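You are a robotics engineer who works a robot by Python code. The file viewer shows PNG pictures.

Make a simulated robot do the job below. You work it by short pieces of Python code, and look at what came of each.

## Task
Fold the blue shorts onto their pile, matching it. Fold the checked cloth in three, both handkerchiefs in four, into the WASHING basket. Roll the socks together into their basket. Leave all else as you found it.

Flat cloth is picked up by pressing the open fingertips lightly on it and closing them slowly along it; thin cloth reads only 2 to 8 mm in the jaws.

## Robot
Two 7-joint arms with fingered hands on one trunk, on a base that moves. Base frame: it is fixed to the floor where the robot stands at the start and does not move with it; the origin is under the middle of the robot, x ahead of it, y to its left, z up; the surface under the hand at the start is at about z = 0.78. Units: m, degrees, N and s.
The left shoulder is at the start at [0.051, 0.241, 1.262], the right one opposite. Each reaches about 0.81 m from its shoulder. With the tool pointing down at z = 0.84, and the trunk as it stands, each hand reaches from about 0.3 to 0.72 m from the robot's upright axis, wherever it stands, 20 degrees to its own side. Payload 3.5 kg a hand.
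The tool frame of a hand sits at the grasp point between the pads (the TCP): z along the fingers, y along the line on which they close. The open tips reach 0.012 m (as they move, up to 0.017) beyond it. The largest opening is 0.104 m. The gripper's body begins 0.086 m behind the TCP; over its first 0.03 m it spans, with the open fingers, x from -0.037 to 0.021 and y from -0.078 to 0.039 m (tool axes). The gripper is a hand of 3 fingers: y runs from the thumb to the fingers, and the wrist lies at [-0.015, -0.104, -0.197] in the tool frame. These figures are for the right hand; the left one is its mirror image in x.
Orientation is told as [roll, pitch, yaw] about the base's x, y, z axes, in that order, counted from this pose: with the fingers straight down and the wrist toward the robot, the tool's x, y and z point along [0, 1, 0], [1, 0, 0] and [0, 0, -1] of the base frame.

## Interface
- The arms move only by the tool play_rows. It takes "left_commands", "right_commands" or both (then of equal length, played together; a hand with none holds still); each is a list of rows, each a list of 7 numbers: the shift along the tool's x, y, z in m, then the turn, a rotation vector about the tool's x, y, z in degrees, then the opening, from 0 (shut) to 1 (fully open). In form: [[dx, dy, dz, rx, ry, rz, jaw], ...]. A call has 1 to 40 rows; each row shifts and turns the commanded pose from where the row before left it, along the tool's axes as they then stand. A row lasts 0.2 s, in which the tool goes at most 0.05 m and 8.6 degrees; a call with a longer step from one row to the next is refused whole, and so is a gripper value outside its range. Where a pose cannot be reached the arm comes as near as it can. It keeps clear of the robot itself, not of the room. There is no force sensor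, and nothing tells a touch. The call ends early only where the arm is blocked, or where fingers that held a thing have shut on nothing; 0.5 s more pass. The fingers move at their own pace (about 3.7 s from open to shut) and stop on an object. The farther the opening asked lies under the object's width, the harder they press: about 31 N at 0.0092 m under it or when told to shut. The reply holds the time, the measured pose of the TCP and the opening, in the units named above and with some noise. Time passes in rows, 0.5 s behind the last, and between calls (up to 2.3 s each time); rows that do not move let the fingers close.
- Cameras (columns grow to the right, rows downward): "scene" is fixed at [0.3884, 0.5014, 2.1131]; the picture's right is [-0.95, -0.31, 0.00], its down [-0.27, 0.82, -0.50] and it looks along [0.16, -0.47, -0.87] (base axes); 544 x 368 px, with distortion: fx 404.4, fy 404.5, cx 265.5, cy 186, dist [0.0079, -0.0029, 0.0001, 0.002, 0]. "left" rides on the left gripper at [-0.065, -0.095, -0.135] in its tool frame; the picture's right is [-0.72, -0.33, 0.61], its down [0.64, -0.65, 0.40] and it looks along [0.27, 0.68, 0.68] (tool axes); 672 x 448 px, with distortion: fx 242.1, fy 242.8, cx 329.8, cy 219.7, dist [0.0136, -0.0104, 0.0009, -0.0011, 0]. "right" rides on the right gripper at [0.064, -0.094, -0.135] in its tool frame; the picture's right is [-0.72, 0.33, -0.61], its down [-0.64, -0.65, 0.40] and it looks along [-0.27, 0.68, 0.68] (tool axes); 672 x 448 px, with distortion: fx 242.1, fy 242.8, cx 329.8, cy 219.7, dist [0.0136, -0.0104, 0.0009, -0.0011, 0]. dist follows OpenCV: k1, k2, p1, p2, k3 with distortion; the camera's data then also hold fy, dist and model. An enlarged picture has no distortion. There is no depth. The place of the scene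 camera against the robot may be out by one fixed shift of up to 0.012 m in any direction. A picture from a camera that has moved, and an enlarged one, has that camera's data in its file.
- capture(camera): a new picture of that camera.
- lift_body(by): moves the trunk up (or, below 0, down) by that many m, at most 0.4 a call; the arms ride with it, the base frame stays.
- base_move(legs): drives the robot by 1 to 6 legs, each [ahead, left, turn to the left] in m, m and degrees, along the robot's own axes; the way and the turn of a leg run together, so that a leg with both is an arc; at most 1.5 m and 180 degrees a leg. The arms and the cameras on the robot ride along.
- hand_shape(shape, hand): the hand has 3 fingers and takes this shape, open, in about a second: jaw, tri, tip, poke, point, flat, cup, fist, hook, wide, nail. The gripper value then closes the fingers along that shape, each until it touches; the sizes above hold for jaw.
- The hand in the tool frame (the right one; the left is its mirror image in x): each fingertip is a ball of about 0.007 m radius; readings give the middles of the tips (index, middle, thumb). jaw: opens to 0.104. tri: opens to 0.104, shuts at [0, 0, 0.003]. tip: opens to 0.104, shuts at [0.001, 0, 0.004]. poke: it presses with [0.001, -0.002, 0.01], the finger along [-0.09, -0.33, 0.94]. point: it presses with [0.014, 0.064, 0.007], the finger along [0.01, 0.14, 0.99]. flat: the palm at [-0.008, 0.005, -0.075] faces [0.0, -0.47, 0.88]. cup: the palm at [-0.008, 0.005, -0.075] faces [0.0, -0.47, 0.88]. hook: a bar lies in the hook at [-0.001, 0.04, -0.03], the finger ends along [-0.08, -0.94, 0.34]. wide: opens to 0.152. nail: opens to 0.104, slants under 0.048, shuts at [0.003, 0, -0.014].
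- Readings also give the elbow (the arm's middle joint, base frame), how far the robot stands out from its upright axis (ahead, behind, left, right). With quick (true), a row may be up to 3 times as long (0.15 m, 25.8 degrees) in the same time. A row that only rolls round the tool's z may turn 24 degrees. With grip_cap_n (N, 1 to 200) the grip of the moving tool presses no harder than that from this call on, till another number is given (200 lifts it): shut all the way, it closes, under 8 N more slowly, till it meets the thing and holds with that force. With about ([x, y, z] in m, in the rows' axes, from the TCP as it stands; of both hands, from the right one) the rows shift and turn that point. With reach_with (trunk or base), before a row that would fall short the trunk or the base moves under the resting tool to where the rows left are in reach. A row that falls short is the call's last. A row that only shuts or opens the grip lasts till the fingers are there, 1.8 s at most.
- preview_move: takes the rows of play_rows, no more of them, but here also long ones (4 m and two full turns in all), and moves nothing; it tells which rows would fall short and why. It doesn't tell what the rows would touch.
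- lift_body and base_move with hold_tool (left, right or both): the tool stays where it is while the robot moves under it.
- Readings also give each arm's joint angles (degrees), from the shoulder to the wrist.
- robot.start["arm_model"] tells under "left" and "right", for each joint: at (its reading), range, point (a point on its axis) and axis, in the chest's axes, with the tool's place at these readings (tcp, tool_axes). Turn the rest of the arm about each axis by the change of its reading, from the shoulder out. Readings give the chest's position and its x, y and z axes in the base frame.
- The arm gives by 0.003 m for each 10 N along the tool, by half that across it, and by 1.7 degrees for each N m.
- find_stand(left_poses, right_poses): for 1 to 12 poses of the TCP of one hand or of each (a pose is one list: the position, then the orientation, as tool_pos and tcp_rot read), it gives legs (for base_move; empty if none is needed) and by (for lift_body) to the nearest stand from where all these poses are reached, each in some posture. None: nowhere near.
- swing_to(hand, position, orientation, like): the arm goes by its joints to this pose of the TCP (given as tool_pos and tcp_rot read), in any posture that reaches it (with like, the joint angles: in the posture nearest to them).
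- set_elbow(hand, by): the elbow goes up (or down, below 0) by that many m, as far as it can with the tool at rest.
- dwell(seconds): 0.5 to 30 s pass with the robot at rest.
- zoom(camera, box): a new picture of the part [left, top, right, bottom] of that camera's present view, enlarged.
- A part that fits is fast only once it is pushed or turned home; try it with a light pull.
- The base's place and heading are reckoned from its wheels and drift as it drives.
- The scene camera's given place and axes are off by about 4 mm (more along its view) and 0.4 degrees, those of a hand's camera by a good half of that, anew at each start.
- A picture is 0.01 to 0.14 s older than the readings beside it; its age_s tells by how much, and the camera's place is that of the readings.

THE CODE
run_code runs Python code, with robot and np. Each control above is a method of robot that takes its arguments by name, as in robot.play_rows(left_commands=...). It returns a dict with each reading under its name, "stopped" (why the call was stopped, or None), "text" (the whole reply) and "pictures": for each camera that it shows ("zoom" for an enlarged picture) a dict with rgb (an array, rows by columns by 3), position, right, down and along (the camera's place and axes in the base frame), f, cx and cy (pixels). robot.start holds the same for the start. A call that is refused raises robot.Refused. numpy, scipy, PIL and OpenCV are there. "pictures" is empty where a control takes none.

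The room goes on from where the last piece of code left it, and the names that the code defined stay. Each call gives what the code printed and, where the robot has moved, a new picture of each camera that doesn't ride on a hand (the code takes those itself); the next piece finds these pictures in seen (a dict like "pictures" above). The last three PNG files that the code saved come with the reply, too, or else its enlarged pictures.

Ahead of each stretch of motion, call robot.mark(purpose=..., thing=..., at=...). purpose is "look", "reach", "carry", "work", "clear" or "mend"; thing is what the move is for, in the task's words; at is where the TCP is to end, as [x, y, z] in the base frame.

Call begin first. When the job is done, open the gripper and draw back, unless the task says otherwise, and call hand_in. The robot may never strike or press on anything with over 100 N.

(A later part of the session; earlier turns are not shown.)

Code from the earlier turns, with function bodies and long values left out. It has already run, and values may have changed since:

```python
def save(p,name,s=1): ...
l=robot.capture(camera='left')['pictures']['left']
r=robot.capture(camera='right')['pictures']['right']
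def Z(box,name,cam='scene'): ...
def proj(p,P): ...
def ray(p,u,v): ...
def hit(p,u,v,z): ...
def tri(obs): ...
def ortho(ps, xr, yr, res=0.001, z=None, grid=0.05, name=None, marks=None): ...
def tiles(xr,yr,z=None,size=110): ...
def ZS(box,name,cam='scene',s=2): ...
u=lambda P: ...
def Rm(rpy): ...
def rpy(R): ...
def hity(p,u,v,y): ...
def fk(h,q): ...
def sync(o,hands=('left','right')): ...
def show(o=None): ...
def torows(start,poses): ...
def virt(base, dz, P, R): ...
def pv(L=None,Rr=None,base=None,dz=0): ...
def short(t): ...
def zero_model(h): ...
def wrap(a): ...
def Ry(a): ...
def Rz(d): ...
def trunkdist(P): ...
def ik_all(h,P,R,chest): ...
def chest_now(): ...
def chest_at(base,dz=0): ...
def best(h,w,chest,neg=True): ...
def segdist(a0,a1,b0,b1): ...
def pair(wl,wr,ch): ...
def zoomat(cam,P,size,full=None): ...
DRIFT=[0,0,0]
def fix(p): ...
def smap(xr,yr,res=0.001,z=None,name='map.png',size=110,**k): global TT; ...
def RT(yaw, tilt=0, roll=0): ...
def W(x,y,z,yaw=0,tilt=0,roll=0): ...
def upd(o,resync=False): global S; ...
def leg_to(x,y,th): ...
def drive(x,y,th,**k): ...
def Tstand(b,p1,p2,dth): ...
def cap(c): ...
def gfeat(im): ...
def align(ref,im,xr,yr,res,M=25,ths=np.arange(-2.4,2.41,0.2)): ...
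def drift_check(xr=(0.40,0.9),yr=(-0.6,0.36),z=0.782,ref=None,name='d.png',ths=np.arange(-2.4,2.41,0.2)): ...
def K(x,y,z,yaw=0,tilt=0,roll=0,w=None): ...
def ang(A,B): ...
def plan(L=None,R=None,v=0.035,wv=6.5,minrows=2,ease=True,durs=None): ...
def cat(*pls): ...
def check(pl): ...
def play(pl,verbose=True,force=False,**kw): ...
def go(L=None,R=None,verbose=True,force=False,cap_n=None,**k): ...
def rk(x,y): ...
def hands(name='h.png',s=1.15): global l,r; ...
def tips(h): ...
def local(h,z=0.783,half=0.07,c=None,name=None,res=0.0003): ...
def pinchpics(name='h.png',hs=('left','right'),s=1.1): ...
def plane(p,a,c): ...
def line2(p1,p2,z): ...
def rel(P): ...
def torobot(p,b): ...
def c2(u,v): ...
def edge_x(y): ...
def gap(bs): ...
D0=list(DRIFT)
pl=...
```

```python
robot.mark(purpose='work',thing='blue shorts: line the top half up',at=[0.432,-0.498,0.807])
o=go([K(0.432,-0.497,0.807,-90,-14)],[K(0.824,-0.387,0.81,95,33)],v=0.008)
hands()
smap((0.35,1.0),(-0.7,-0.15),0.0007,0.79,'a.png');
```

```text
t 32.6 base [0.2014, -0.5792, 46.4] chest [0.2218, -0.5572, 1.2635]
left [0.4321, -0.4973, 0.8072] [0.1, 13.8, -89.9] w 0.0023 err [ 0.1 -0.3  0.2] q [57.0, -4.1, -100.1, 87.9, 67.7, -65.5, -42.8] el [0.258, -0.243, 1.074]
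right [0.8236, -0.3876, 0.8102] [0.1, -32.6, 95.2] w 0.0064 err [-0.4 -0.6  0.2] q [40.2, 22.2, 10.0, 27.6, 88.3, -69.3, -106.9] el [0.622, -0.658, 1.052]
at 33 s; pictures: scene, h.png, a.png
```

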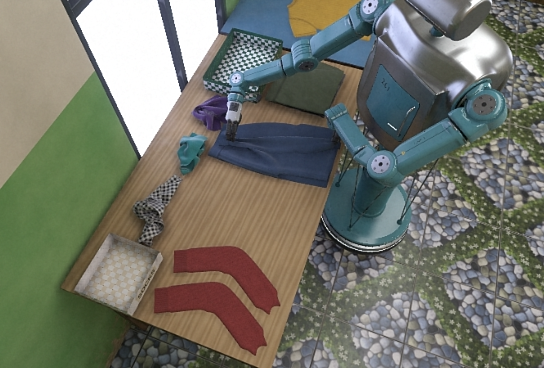

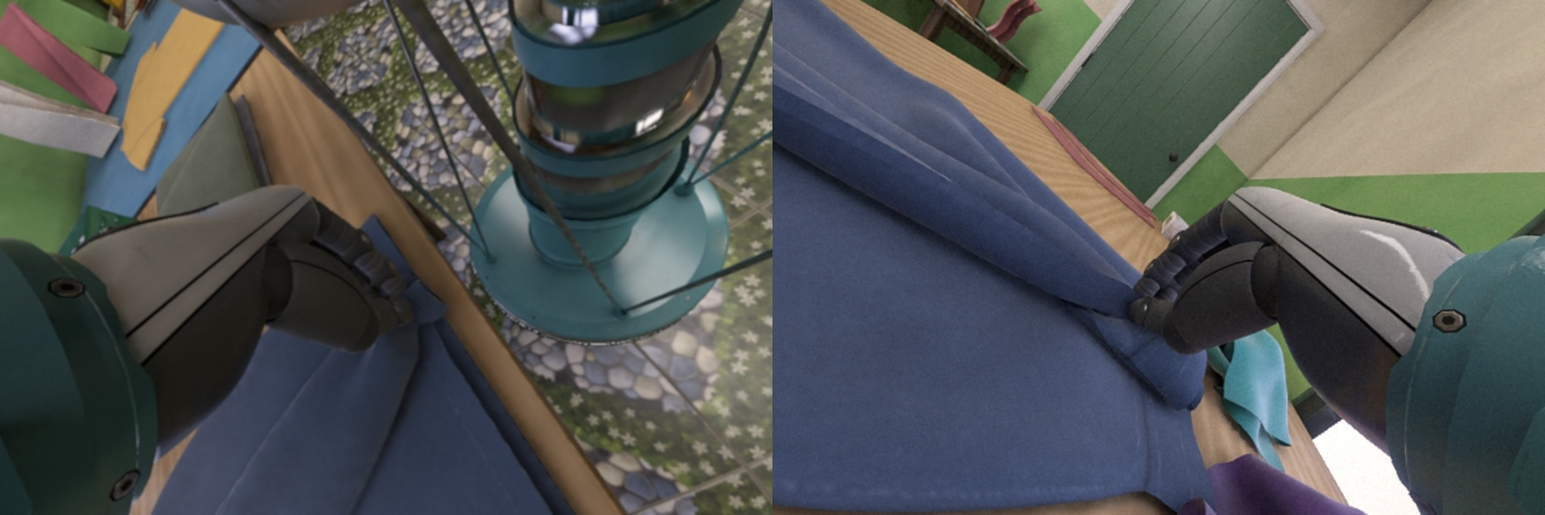

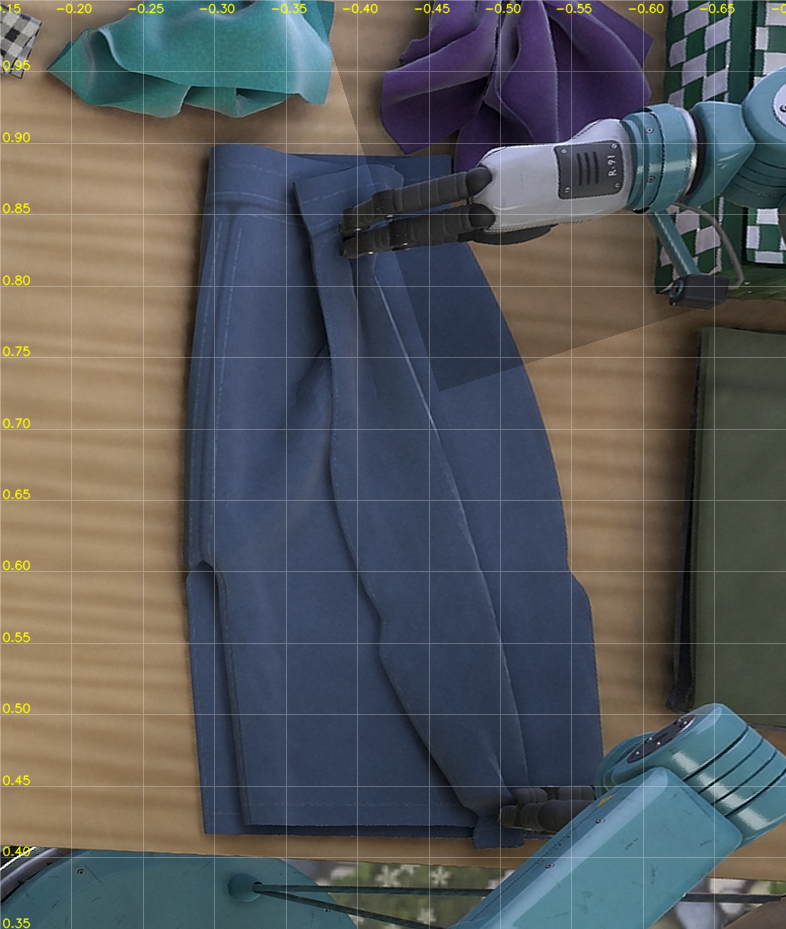

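```python
robot.mark(purpose='mend',thing='blue shorts: lay the top half again',at=[0.432,-0.497,0.807])
pl=plan([K(0.436,-0.43,0.92,-90,-5),K(0.440,-0.30,1.005,-90,0)],[K(0.826,-0.355,0.87,92,18),K(0.828,-0.295,0.905,88,5)],v=0.03)
print(check(pl)); o=play(pl)
hands()
smap((0.35,1.0),(-0.7,-0.15),0.0007,0.785,'a.png');
```

```text
(12, 'every row is in reach')
t 35.4 base [0.2014, -0.5792, 46.4] chest [0.222, -0.5569, 1.2631]
left [0.4402, -0.2996, 1.0054] [0.3, 0.1, -90.0] w 0.0023 err [0.2 0.4 0.4] q [70.8, 20.8, -68.8, 94.5, 102.0, -88.3, -66.1] el [0.189, -0.124, 1.151]
right [0.828, -0.2947, 0.9051] [-0.3, -5.0, 88.2] w 0.0064 err [0.  0.3 0.1] q [51.5, 18.8, -13.3, 52.6, 52.3, -66.9, -47.6] el [0.633, -0.606, 1.084]
at 36 s; pictures: scene, h.png, a.png
```

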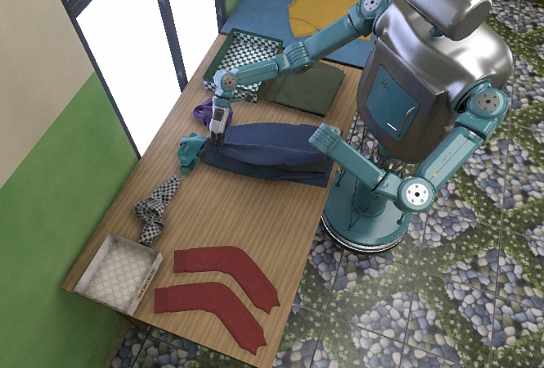

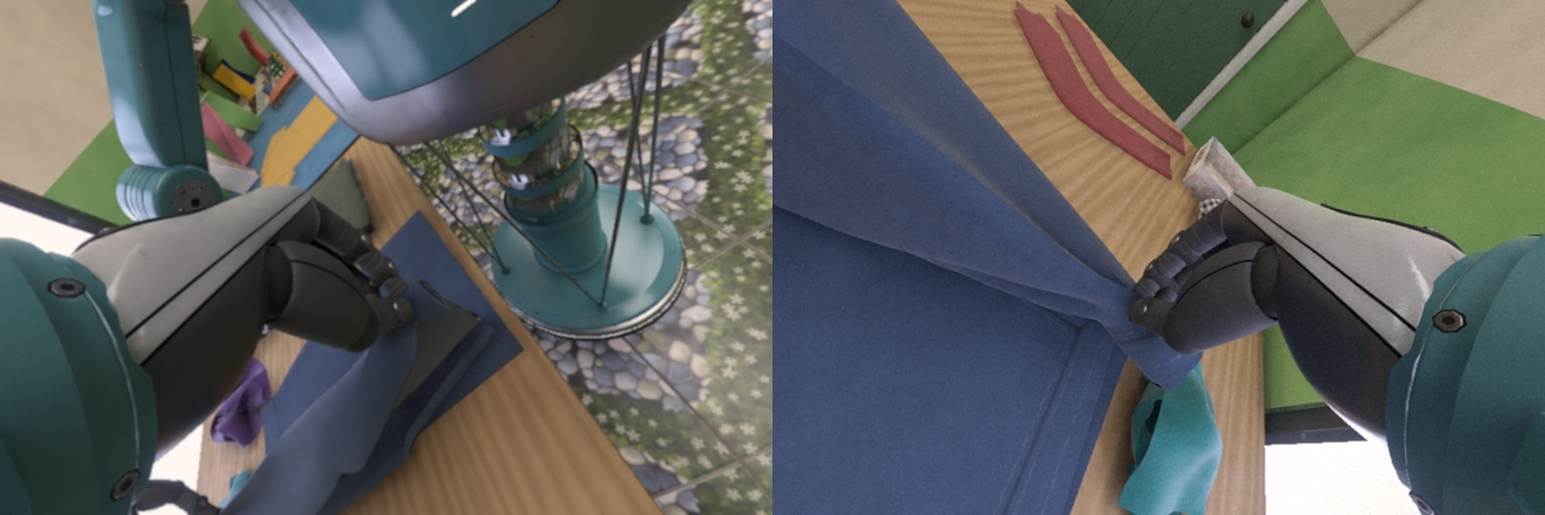

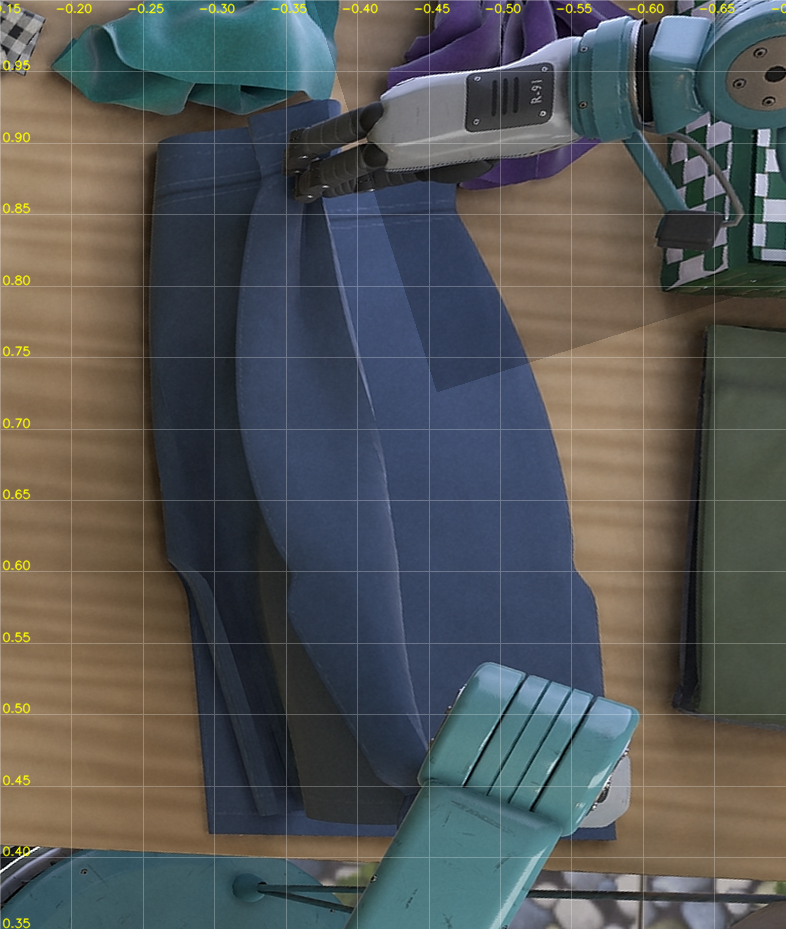

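```python
za=robot.zoom(camera='left',box=[320,220,480,330])['pictures']['zoom']; save(za,'a.png',1.5)
zb=fix(zoomat('scene',(0.47,-0.33,0.8),80)); save(zb,'b.png',1.8)
```

```text
at 36 s; pictures: a.png, b.png
```

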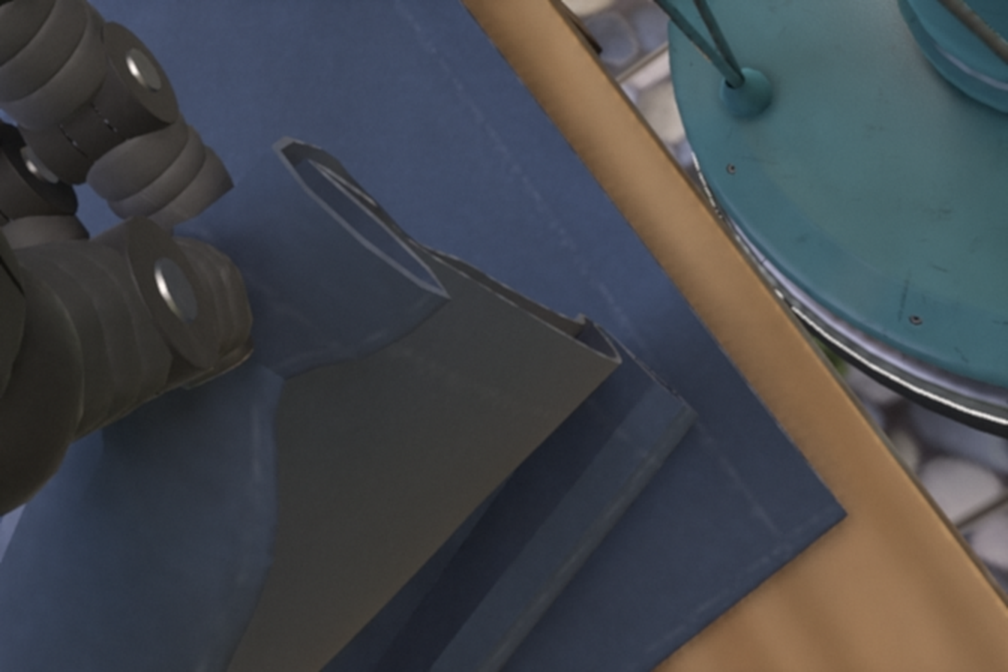

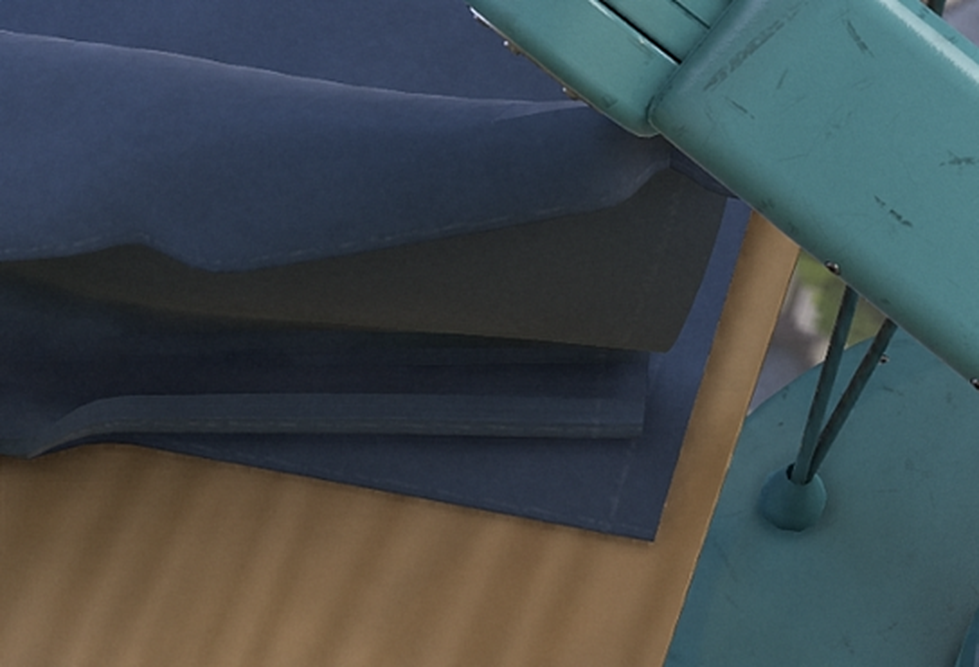

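```python
for nm,a_,b_ in [('top inner',(695,415),(641,437)),('bend',(622,362),(669,351)),('lower',(845,515),(654,541))]:
    print(nm,tri([(za,a_[0]/1.5,a_[1]/1.5),(zb,b_[0]/1.8,b_[1]/1.8)]))
```

```text
top inner (array([ 0.4269, -0.3267,  0.7909]), [np.float64(0.0019015217422134185), np.float64(0.0019015217422132028)])
bend (array([ 0.4248, -0.3245,  0.8451]), [np.float64(0.002278177009834122), np.float64(0.0022781770098340834)])
lower (array([ 0.4145, -0.2942,  0.7874]), [np.float64(0.0018385726709801823), np.float64(0.0018385726709801043)])
at 36 s; pictures: none, as the robot has not moved
```

```python
o=go([K(0.438,-0.275,1.043,-90,0)],[K(0.823,-0.29,0.91,88,5)],v=0.012)
za=robot.zoom(camera='left',box=[320,220,480,330])['pictures']['zoom']; save(za,'a.png',1.5)
zb=fix(zoomat('scene',(0.52,-0.31,0.8),100)); save(zb,'b.png',1.8)
```

```text
t 38.0 base [0.2014, -0.5792, 46.4] chest [0.222, -0.557, 1.2637]
left [0.438, -0.2751, 1.0428] [-0.2, 0.1, -90.0] w 0.002 err [ 0.  -0.1 -0.2] q [75.1, 22.2, -66.7, 92.4, 106.7, -92.3, -66.7] el [0.187, -0.115, 1.175]
right [0.8227, -0.29, 0.9101] [-0.3, -5.1, 88.2] w 0.0064 err [-0.3  0.   0.1] q [51.2, 18.5, -13.6, 54.2, 51.7, -67.3, -46.0] el [0.631, -0.606, 1.083]
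at 39 s; pictures: scene, a.png, b.png
```

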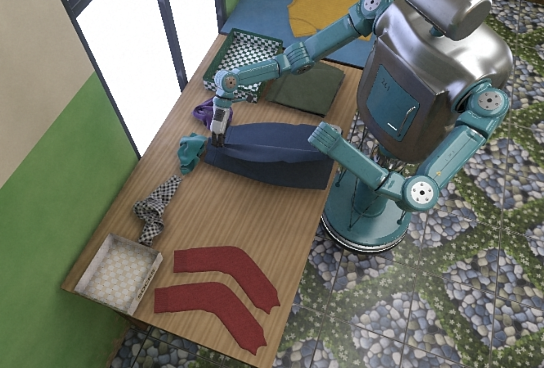

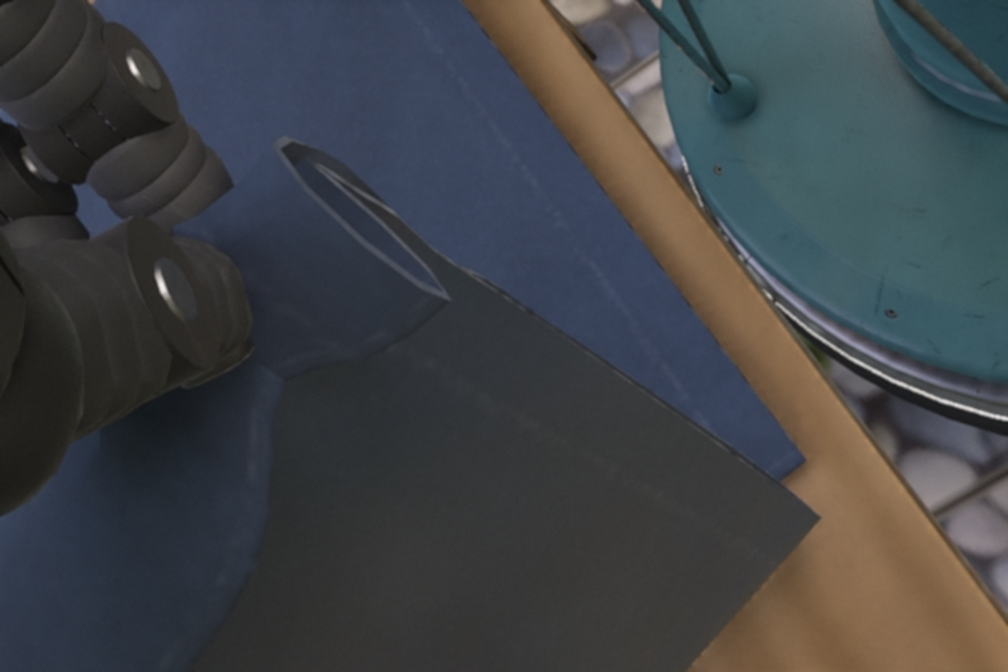

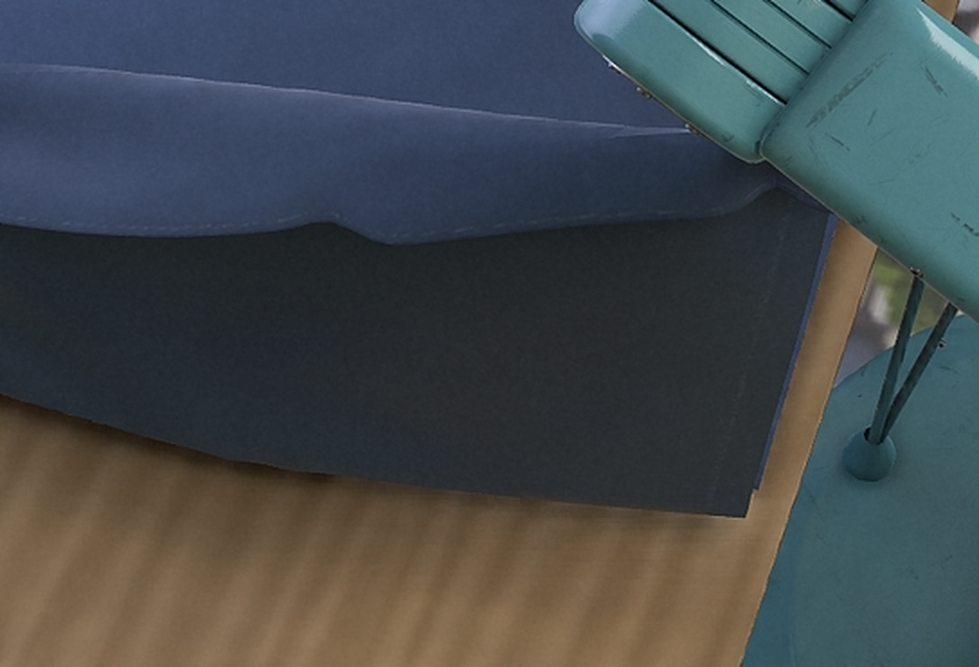

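```python
c,e=tri([(za,820/1.5,518/1.5),(zb,746/1.8,517/1.8)]); print(c,e)
h0=1.043-(c[2]-0.786); print(h0)
y0=-0.275+(-0.288-c[1]); print(y0)
pl=plan([K(0.436,y0,h0+0.002,-90,0),K(0.435,y0-0.045,h0-0.02,-90,-2),K(0.434,y0-0.135,h0-0.105,-90,-8),K(0.434,y0-0.235,0.812,-90,-14)],
        [K(0.823,-0.295,0.905,88,6),K(0.823,-0.315,0.893,90,10),K(0.824,-0.36,0.857,92,20),K(0.826,-0.397,0.815,95,30)],v=0.022)
print(check(pl)); o=play(pl)
hands()
smap((0.35,1.0),(-0.7,-0.15),0.0007,0.79,'a.png');
```

```text
[ 0.4178 -0.2811  0.7882] [np.float64(0.0002098229249036757), np.float64(0.0002098229249037366)]
1.0408141992137443
-0.2818785302882277
(18, 'every row is in reach')
t 43.5 base [0.2014, -0.5792, 46.4] chest [0.2218, -0.5571, 1.264]
left [0.4342, -0.5169, 0.8122] [-0.1, 13.9, -90.1] w 0.002 err [ 0.2 -0.   0.2] q [48.7, -6.2, -92.5, 86.8, 60.2, -73.7, -44.8] el [0.247, -0.271, 1.047]
right [0.8256, -0.3969, 0.8149] [-0.3, -29.9, 95.4] w 0.0064 err [-0.4  0.1 -0.1] q [36.5, 23.3, 8.2, 36.2, 87.1, -68.5, -100.5] el [0.615, -0.672, 1.043]
at 43 s; pictures: scene, h.png, a.png
```

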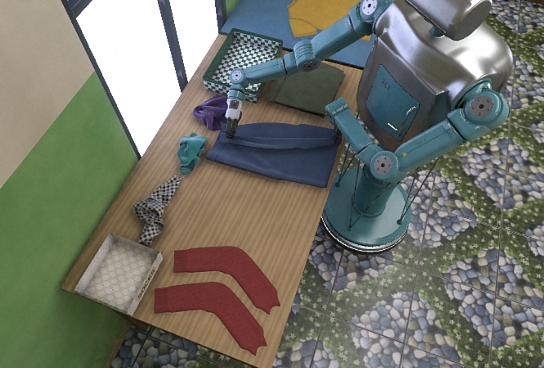

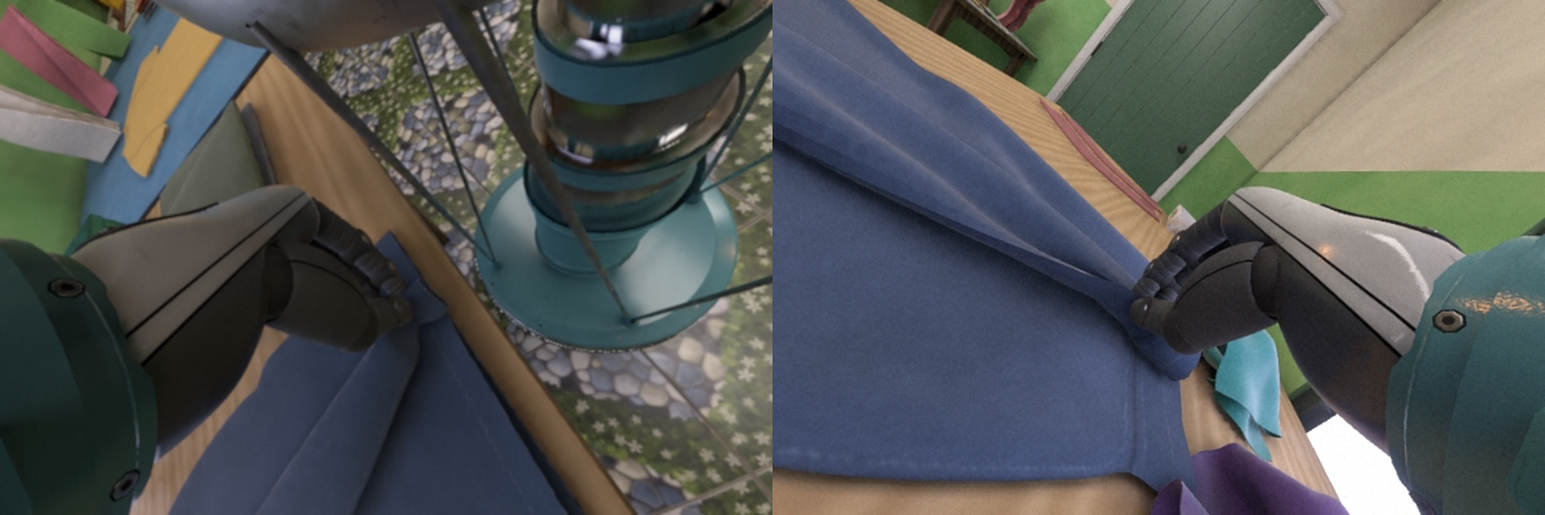

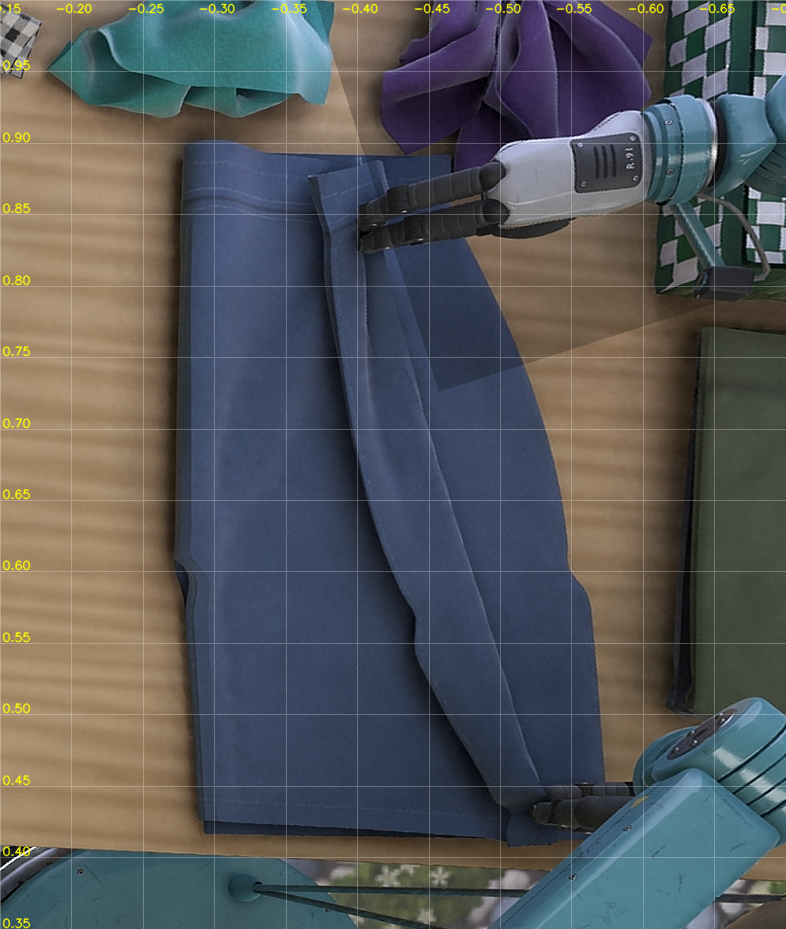

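```python
robot.mark(purpose='clear',thing='blue shorts',at=[0.445,-0.57,0.89])
pl=plan([K(0.434,-0.522,0.817,-90,-14,w=0.03),K(0.436,-0.555,0.84,-90,-10,w=0.04),K(0.45,-0.56,0.90,-85,0,w=0.055)],
        [K(0.826,-0.402,0.82,95,30,w=0.03),K(0.822,-0.44,0.845,95,25,w=0.04),K(0.79,-0.49,0.92,90,8,w=0.055)],v=0.02)
print(check(pl)); o=play(pl)
hands()
smap((0.35,1.0),(-0.7,-0.15),0.0007,0.79,'a.png');
```

```text
(14, 'every row is in reach')
t 47.2 base [0.2014, -0.5792, 46.4] chest [0.2221, -0.5569, 1.2631]
left [0.4505, -0.5603, 0.9002] [0.1, 0.2, -85.2] w 0.0534 err [ 0.5 -0.3  0.2] q [53.8, -6.4, -86.6, 95.0, 70.8, -69.9, -37.1] el [0.262, -0.257, 1.068]
right [0.7905, -0.49, 0.9194] [-0.3, -7.9, 90.1] w 0.0536 err [ 0.5 -0.  -0.6] q [14.1, 40.2, 6.5, 94.7, 71.5, -74.5, -45.5] el [0.597, -0.798, 1.041]
at 47 s; pictures: scene, h.png, a.png
```

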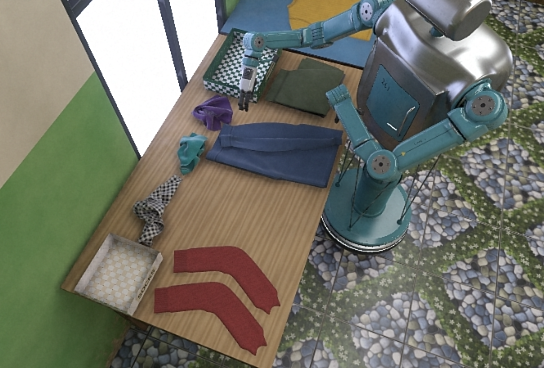

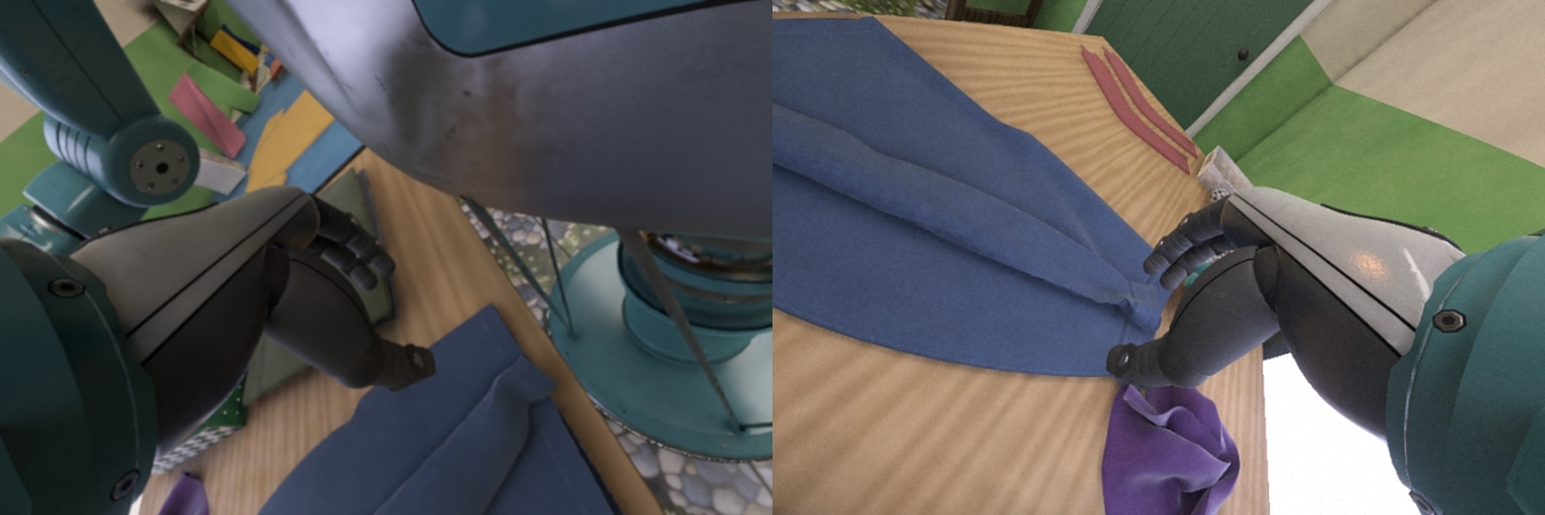

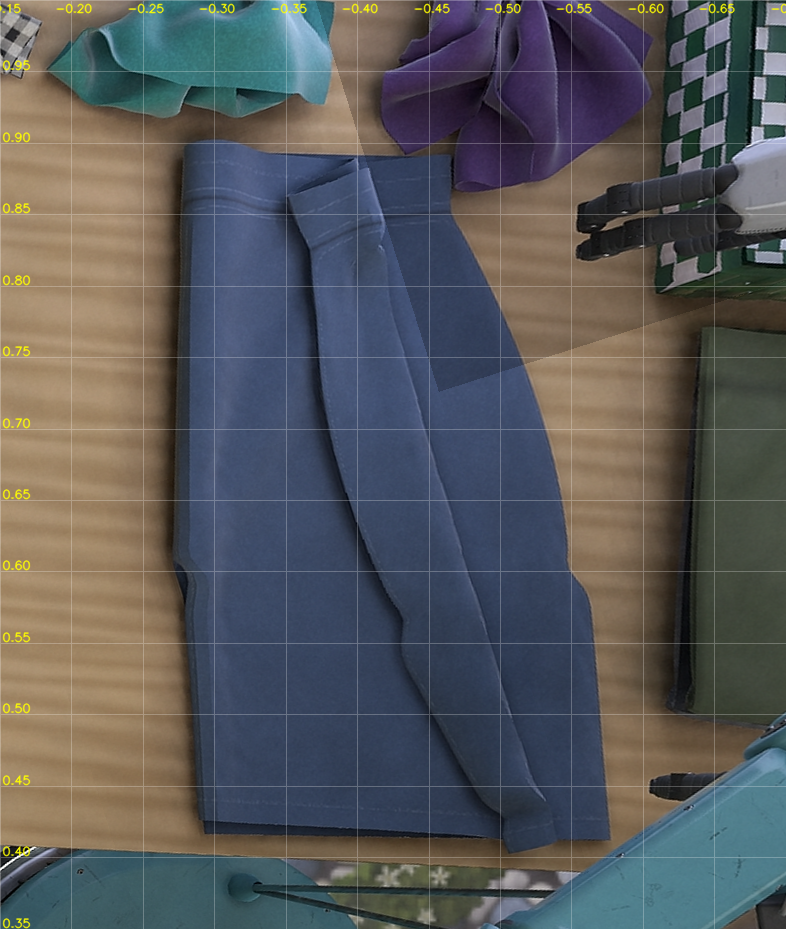

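```python
za=robot.zoom(camera='left',box=[330,270,530,448])['pictures']['zoom']; save(za,'a.png',1.5)
zb=fix(zoomat('scene',(0.63,-0.43,0.8),150)); save(zb,'b.png',2.4)
zc=robot.zoom(camera='right',box=[0,60,360,300])['pictures']['zoom']; save(zc,'c.png',1.8)
```

```text
at 47 s; pictures: a.png, b.png, c.png
```

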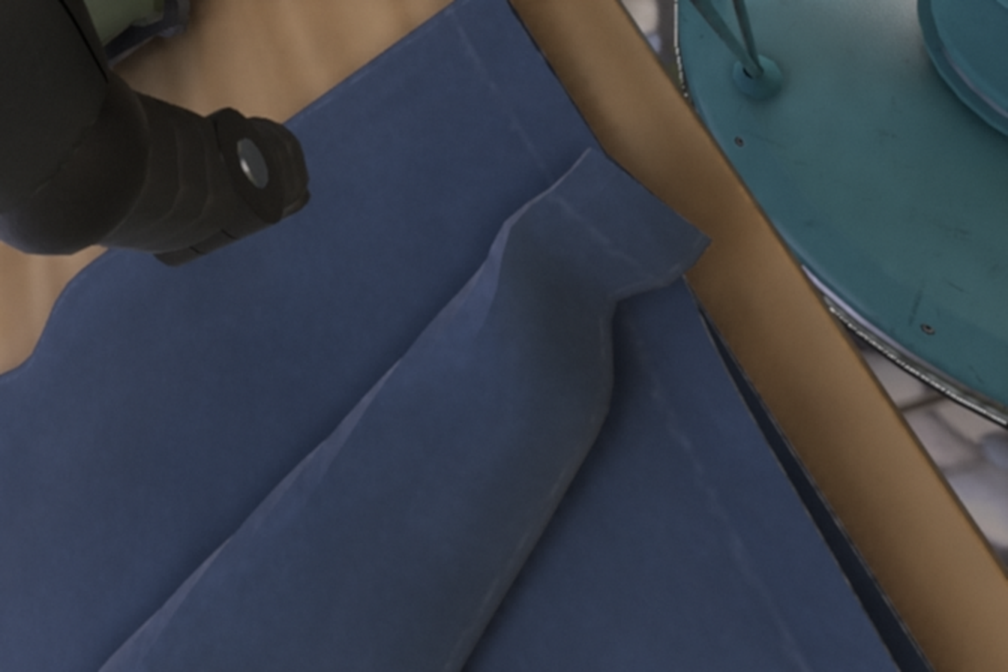

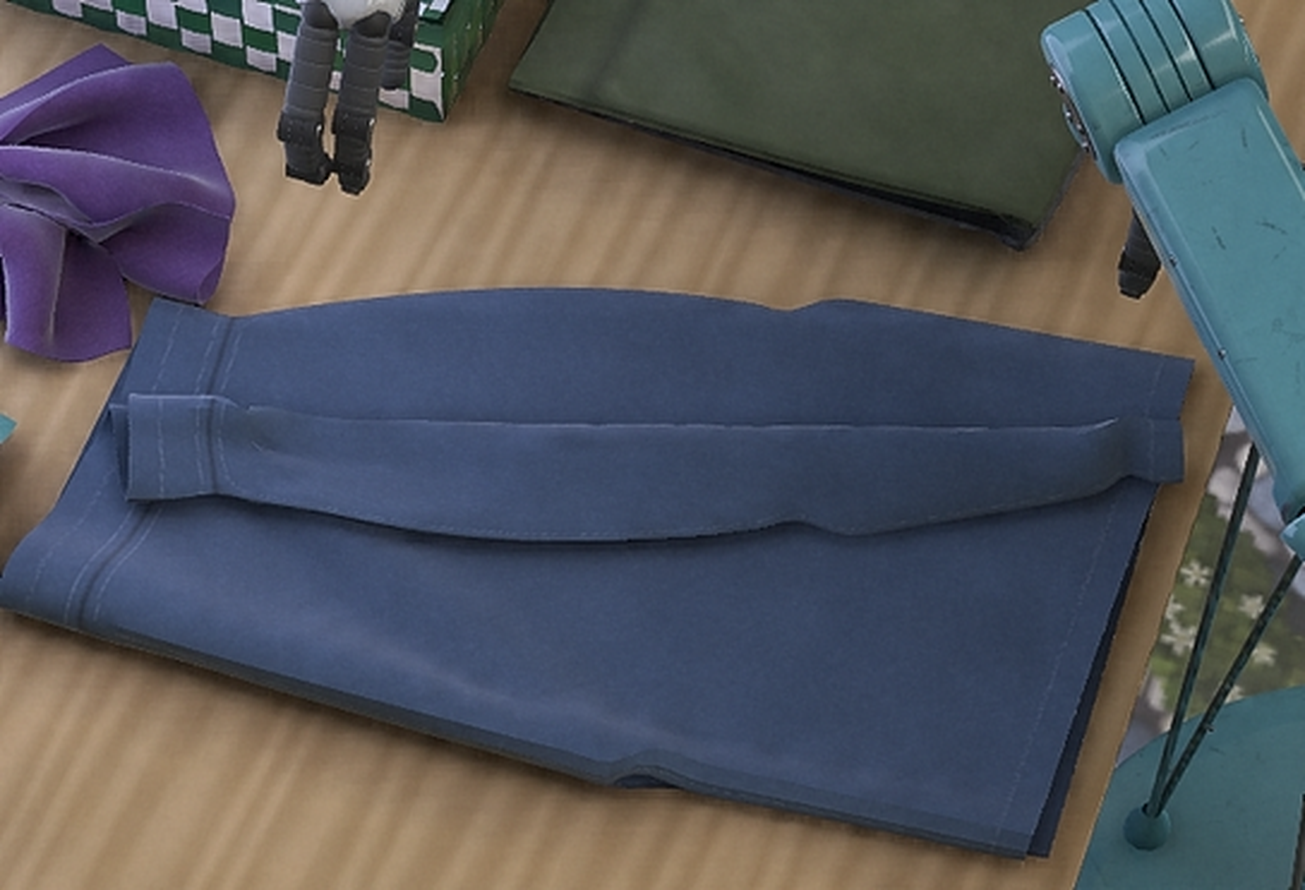

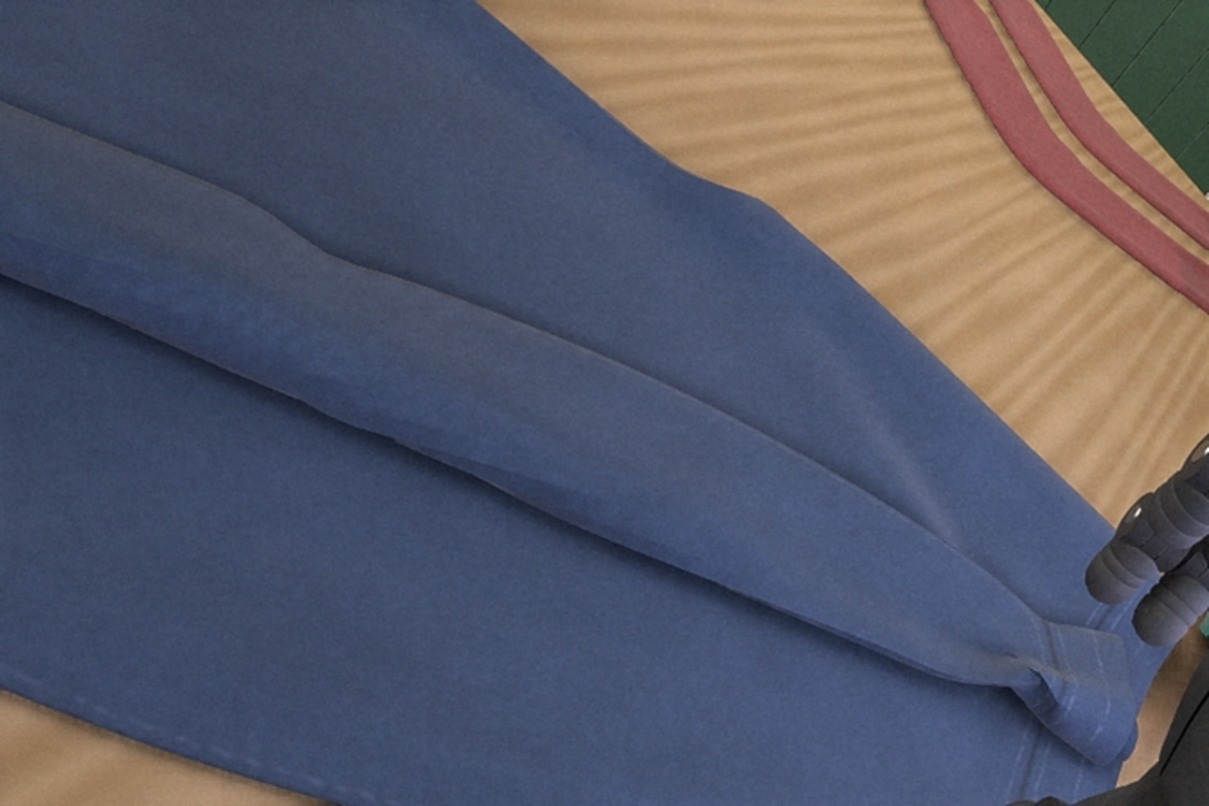

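```python
for nm,obs in [('hem corner',[(za,710/1.5,240/1.5),(zb,1183/2.4,481/2.4)]),('hem fold',[(za,590/1.5,149/1.5),(zb,1181/2.4,421/2.4)]),('hem kink',[(za,617/1.5,301/1.5),(zb,1128/2.4,477/2.4)]),
  ('notch',[(zc,328/1.8,253/1.8),(zb,800/2.4,521/2.4)]),('waist corner',[(zc,1122/1.8,636/1.8),(zb,128/2.4,500/2.4)]),('waist band',[(zc,1045/1.8,621/1.8),(zb,214/2.4,495/2.4)]),('crotch',[(zc,765/1.8,200/1.8),(zb,612/2.4,778/2.4)])]:
    print(nm,*tri(obs))
```

```text
hem corner [ 0.4019 -0.5008  0.7969] [np.float64(0.0010347125884576879), np.float64(0.001034712588457653)]
hem fold [ 0.4102 -0.5226  0.8114] [np.float64(0.0007577822264935088), np.float64(0.0007577822264934058)]
hem kink [ 0.4261 -0.4986  0.7923] [np.float64(0.0014528819478513268), np.float64(0.0014528819478513203)]
notch [ 0.5667 -0.4276  0.7938] [np.float64(0.0025997832319280914), np.float64(0.002599783231928069)]
waist corner [ 0.8581 -0.341   0.8063] [np.float64(0.0016016246656260756), np.float64(0.0016016246656258366)]
waist band [ 0.8231 -0.3591  0.7997] [np.float64(0.000778937957520746), np.float64(0.0007789379575208295)]
crotch [ 0.6084 -0.2678  0.8012] [np.float64(0.002591603128869322), np.float64(0.002591603128869366)]
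at 47 s; pictures: none, as the robot has not moved
```

```python
robot.mark(purpose='mend',thing='blue shorts: brush the turned-back edge flat',at=[0.775,-0.43,0.80])
pl=plan(R=[K(0.785,-0.37,0.87,40,0,w=0.09),K(0.782,-0.338,0.825,15,1,w=0.104),K(0.782,-0.342,0.8005,14,1),K(0.778,-0.42,0.8005,18,1)],v=[0.035,0.03,0.012,0.012])
print(check(pl)); o=play(pl)
hands()
zb=fix(zoomat('scene',(0.63,-0.43,0.8),150)); save(zb,'b.png',2.4)
```

```text
(22, 'every row is in reach')
t 52.2 base [0.2014, -0.5792, 46.4] chest [0.222, -0.557, 1.2631]
left [0.4502, -0.5605, 0.9] [0.1, 0.2, -85.2] w 0.0534 err [ 0.2 -0.5 -0. ] q [53.8, -6.4, -86.6, 95.0, 70.8, -69.9, -37.1] el [0.261, -0.257, 1.067]
right [0.7778, -0.4195, 0.8008] [0.1, -1.2, 18.2] w 0.0966 err [-0.2  0.5  0.3] q [18.2, 22.5, -19.7, 90.8, -3.1, -70.0, 50.4] el [0.55, -0.716, 0.993]
at 53 s; pictures: scene, h.png, b.png
```

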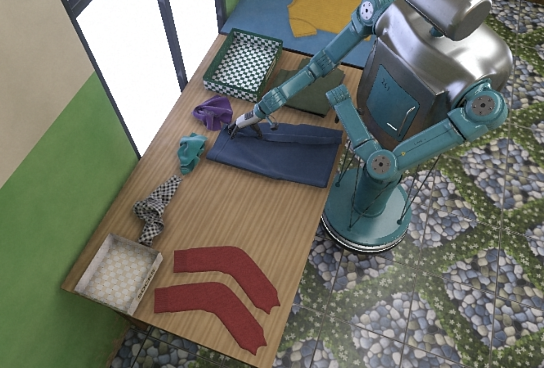

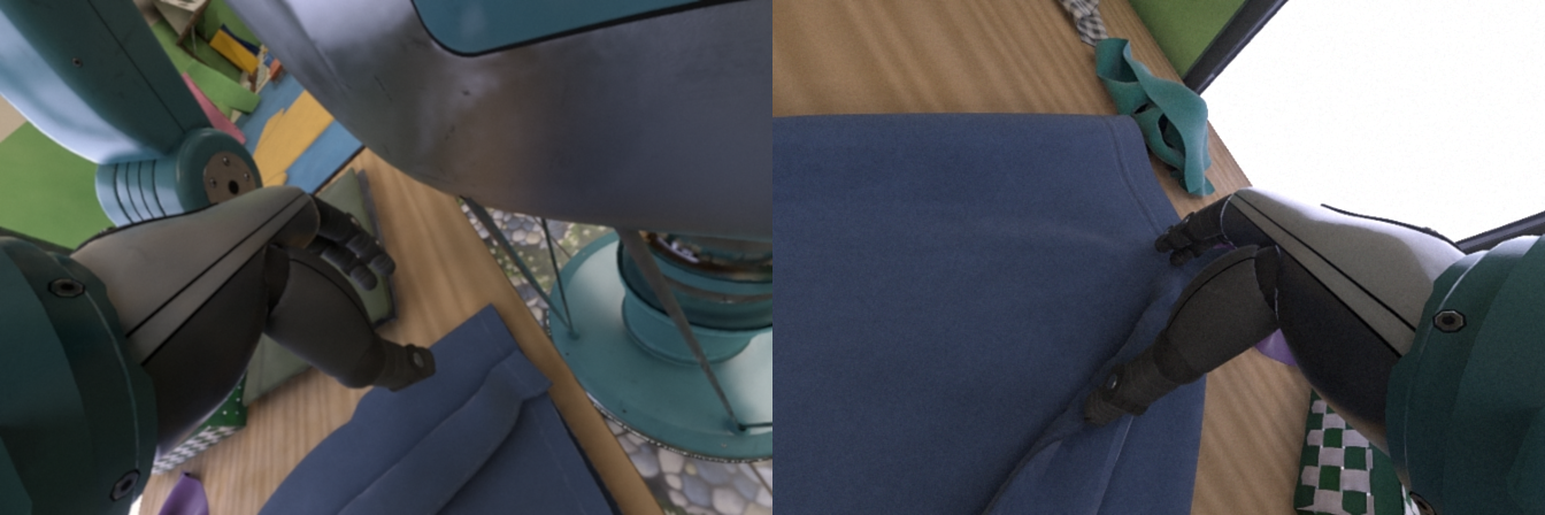

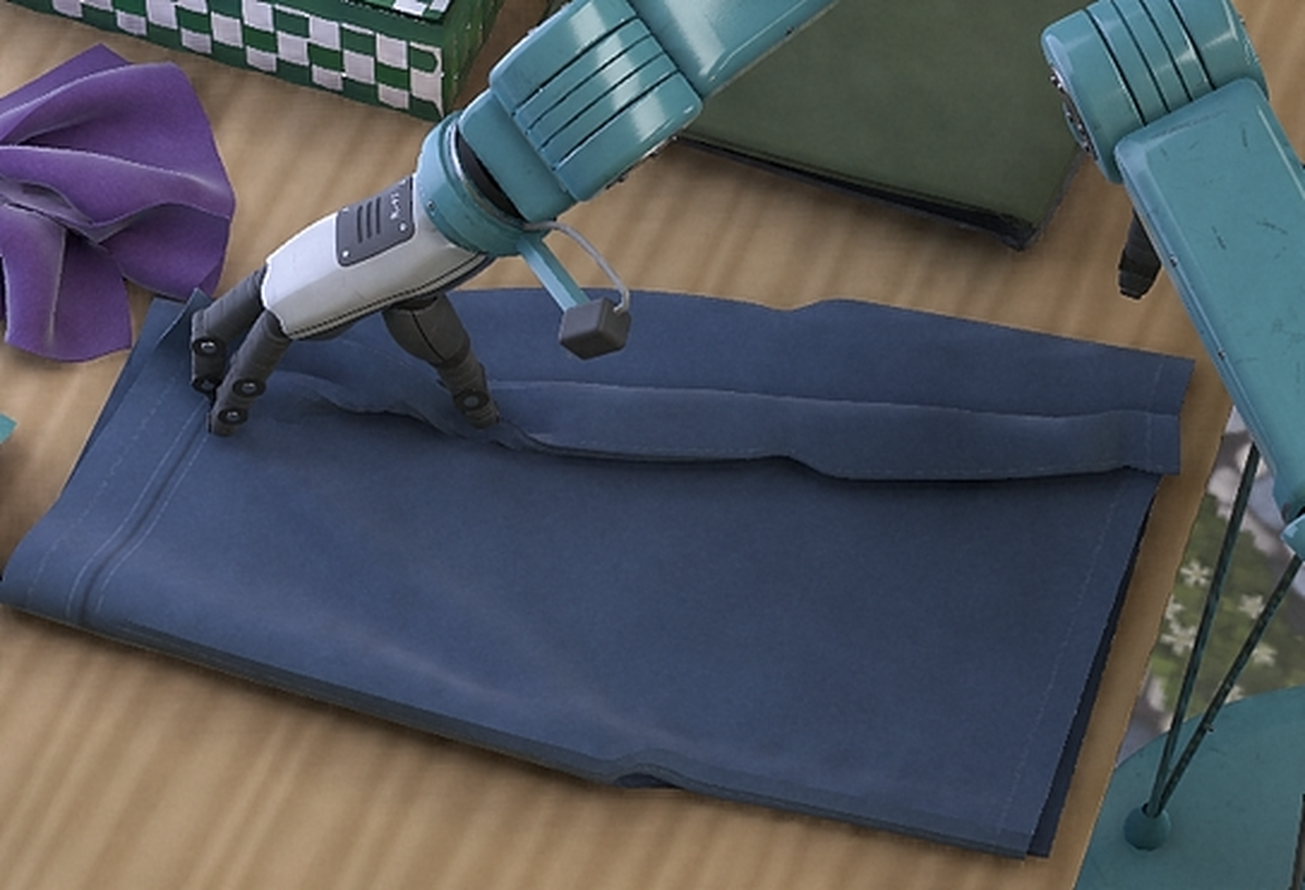

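```python
pl=plan(R=[K(0.765,-0.48,0.802,20,2),K(0.745,-0.545,0.807,22,3),K(0.735,-0.565,0.84,24,3)],v=[0.012,0.014,0.02])
print(check(pl)); o=play(pl)
hands()
zb=fix(zoomat('scene',(0.63,-0.43,0.8),150)); save(zb,'b.png',2.4)
```

```text
(14, 'every row is in reach')
t 57.5 base [0.2014, -0.5792, 46.4] chest [0.2218, -0.5572, 1.2637]
left [0.4502, -0.5605, 0.9] [0.1, 0.2, -85.2] w 0.0534 err [ 0.2 -0.5 -0. ] q [53.7, -6.4, -86.6, 94.9, 70.8, -69.8, -37.2] el [0.2611, -0.257, 1.068]
right [0.7347, -0.5643, 0.8399] [0.2, -3.2, 24.0] w 0.1018 err [-0.3  0.7 -0.1] q [-14.3, 42.3, -4.2, 121.6, 7.2, -65.4, 52.0] el [0.523, -0.882, 1.041]
at 57 s; pictures: scene, h.png, b.png
```

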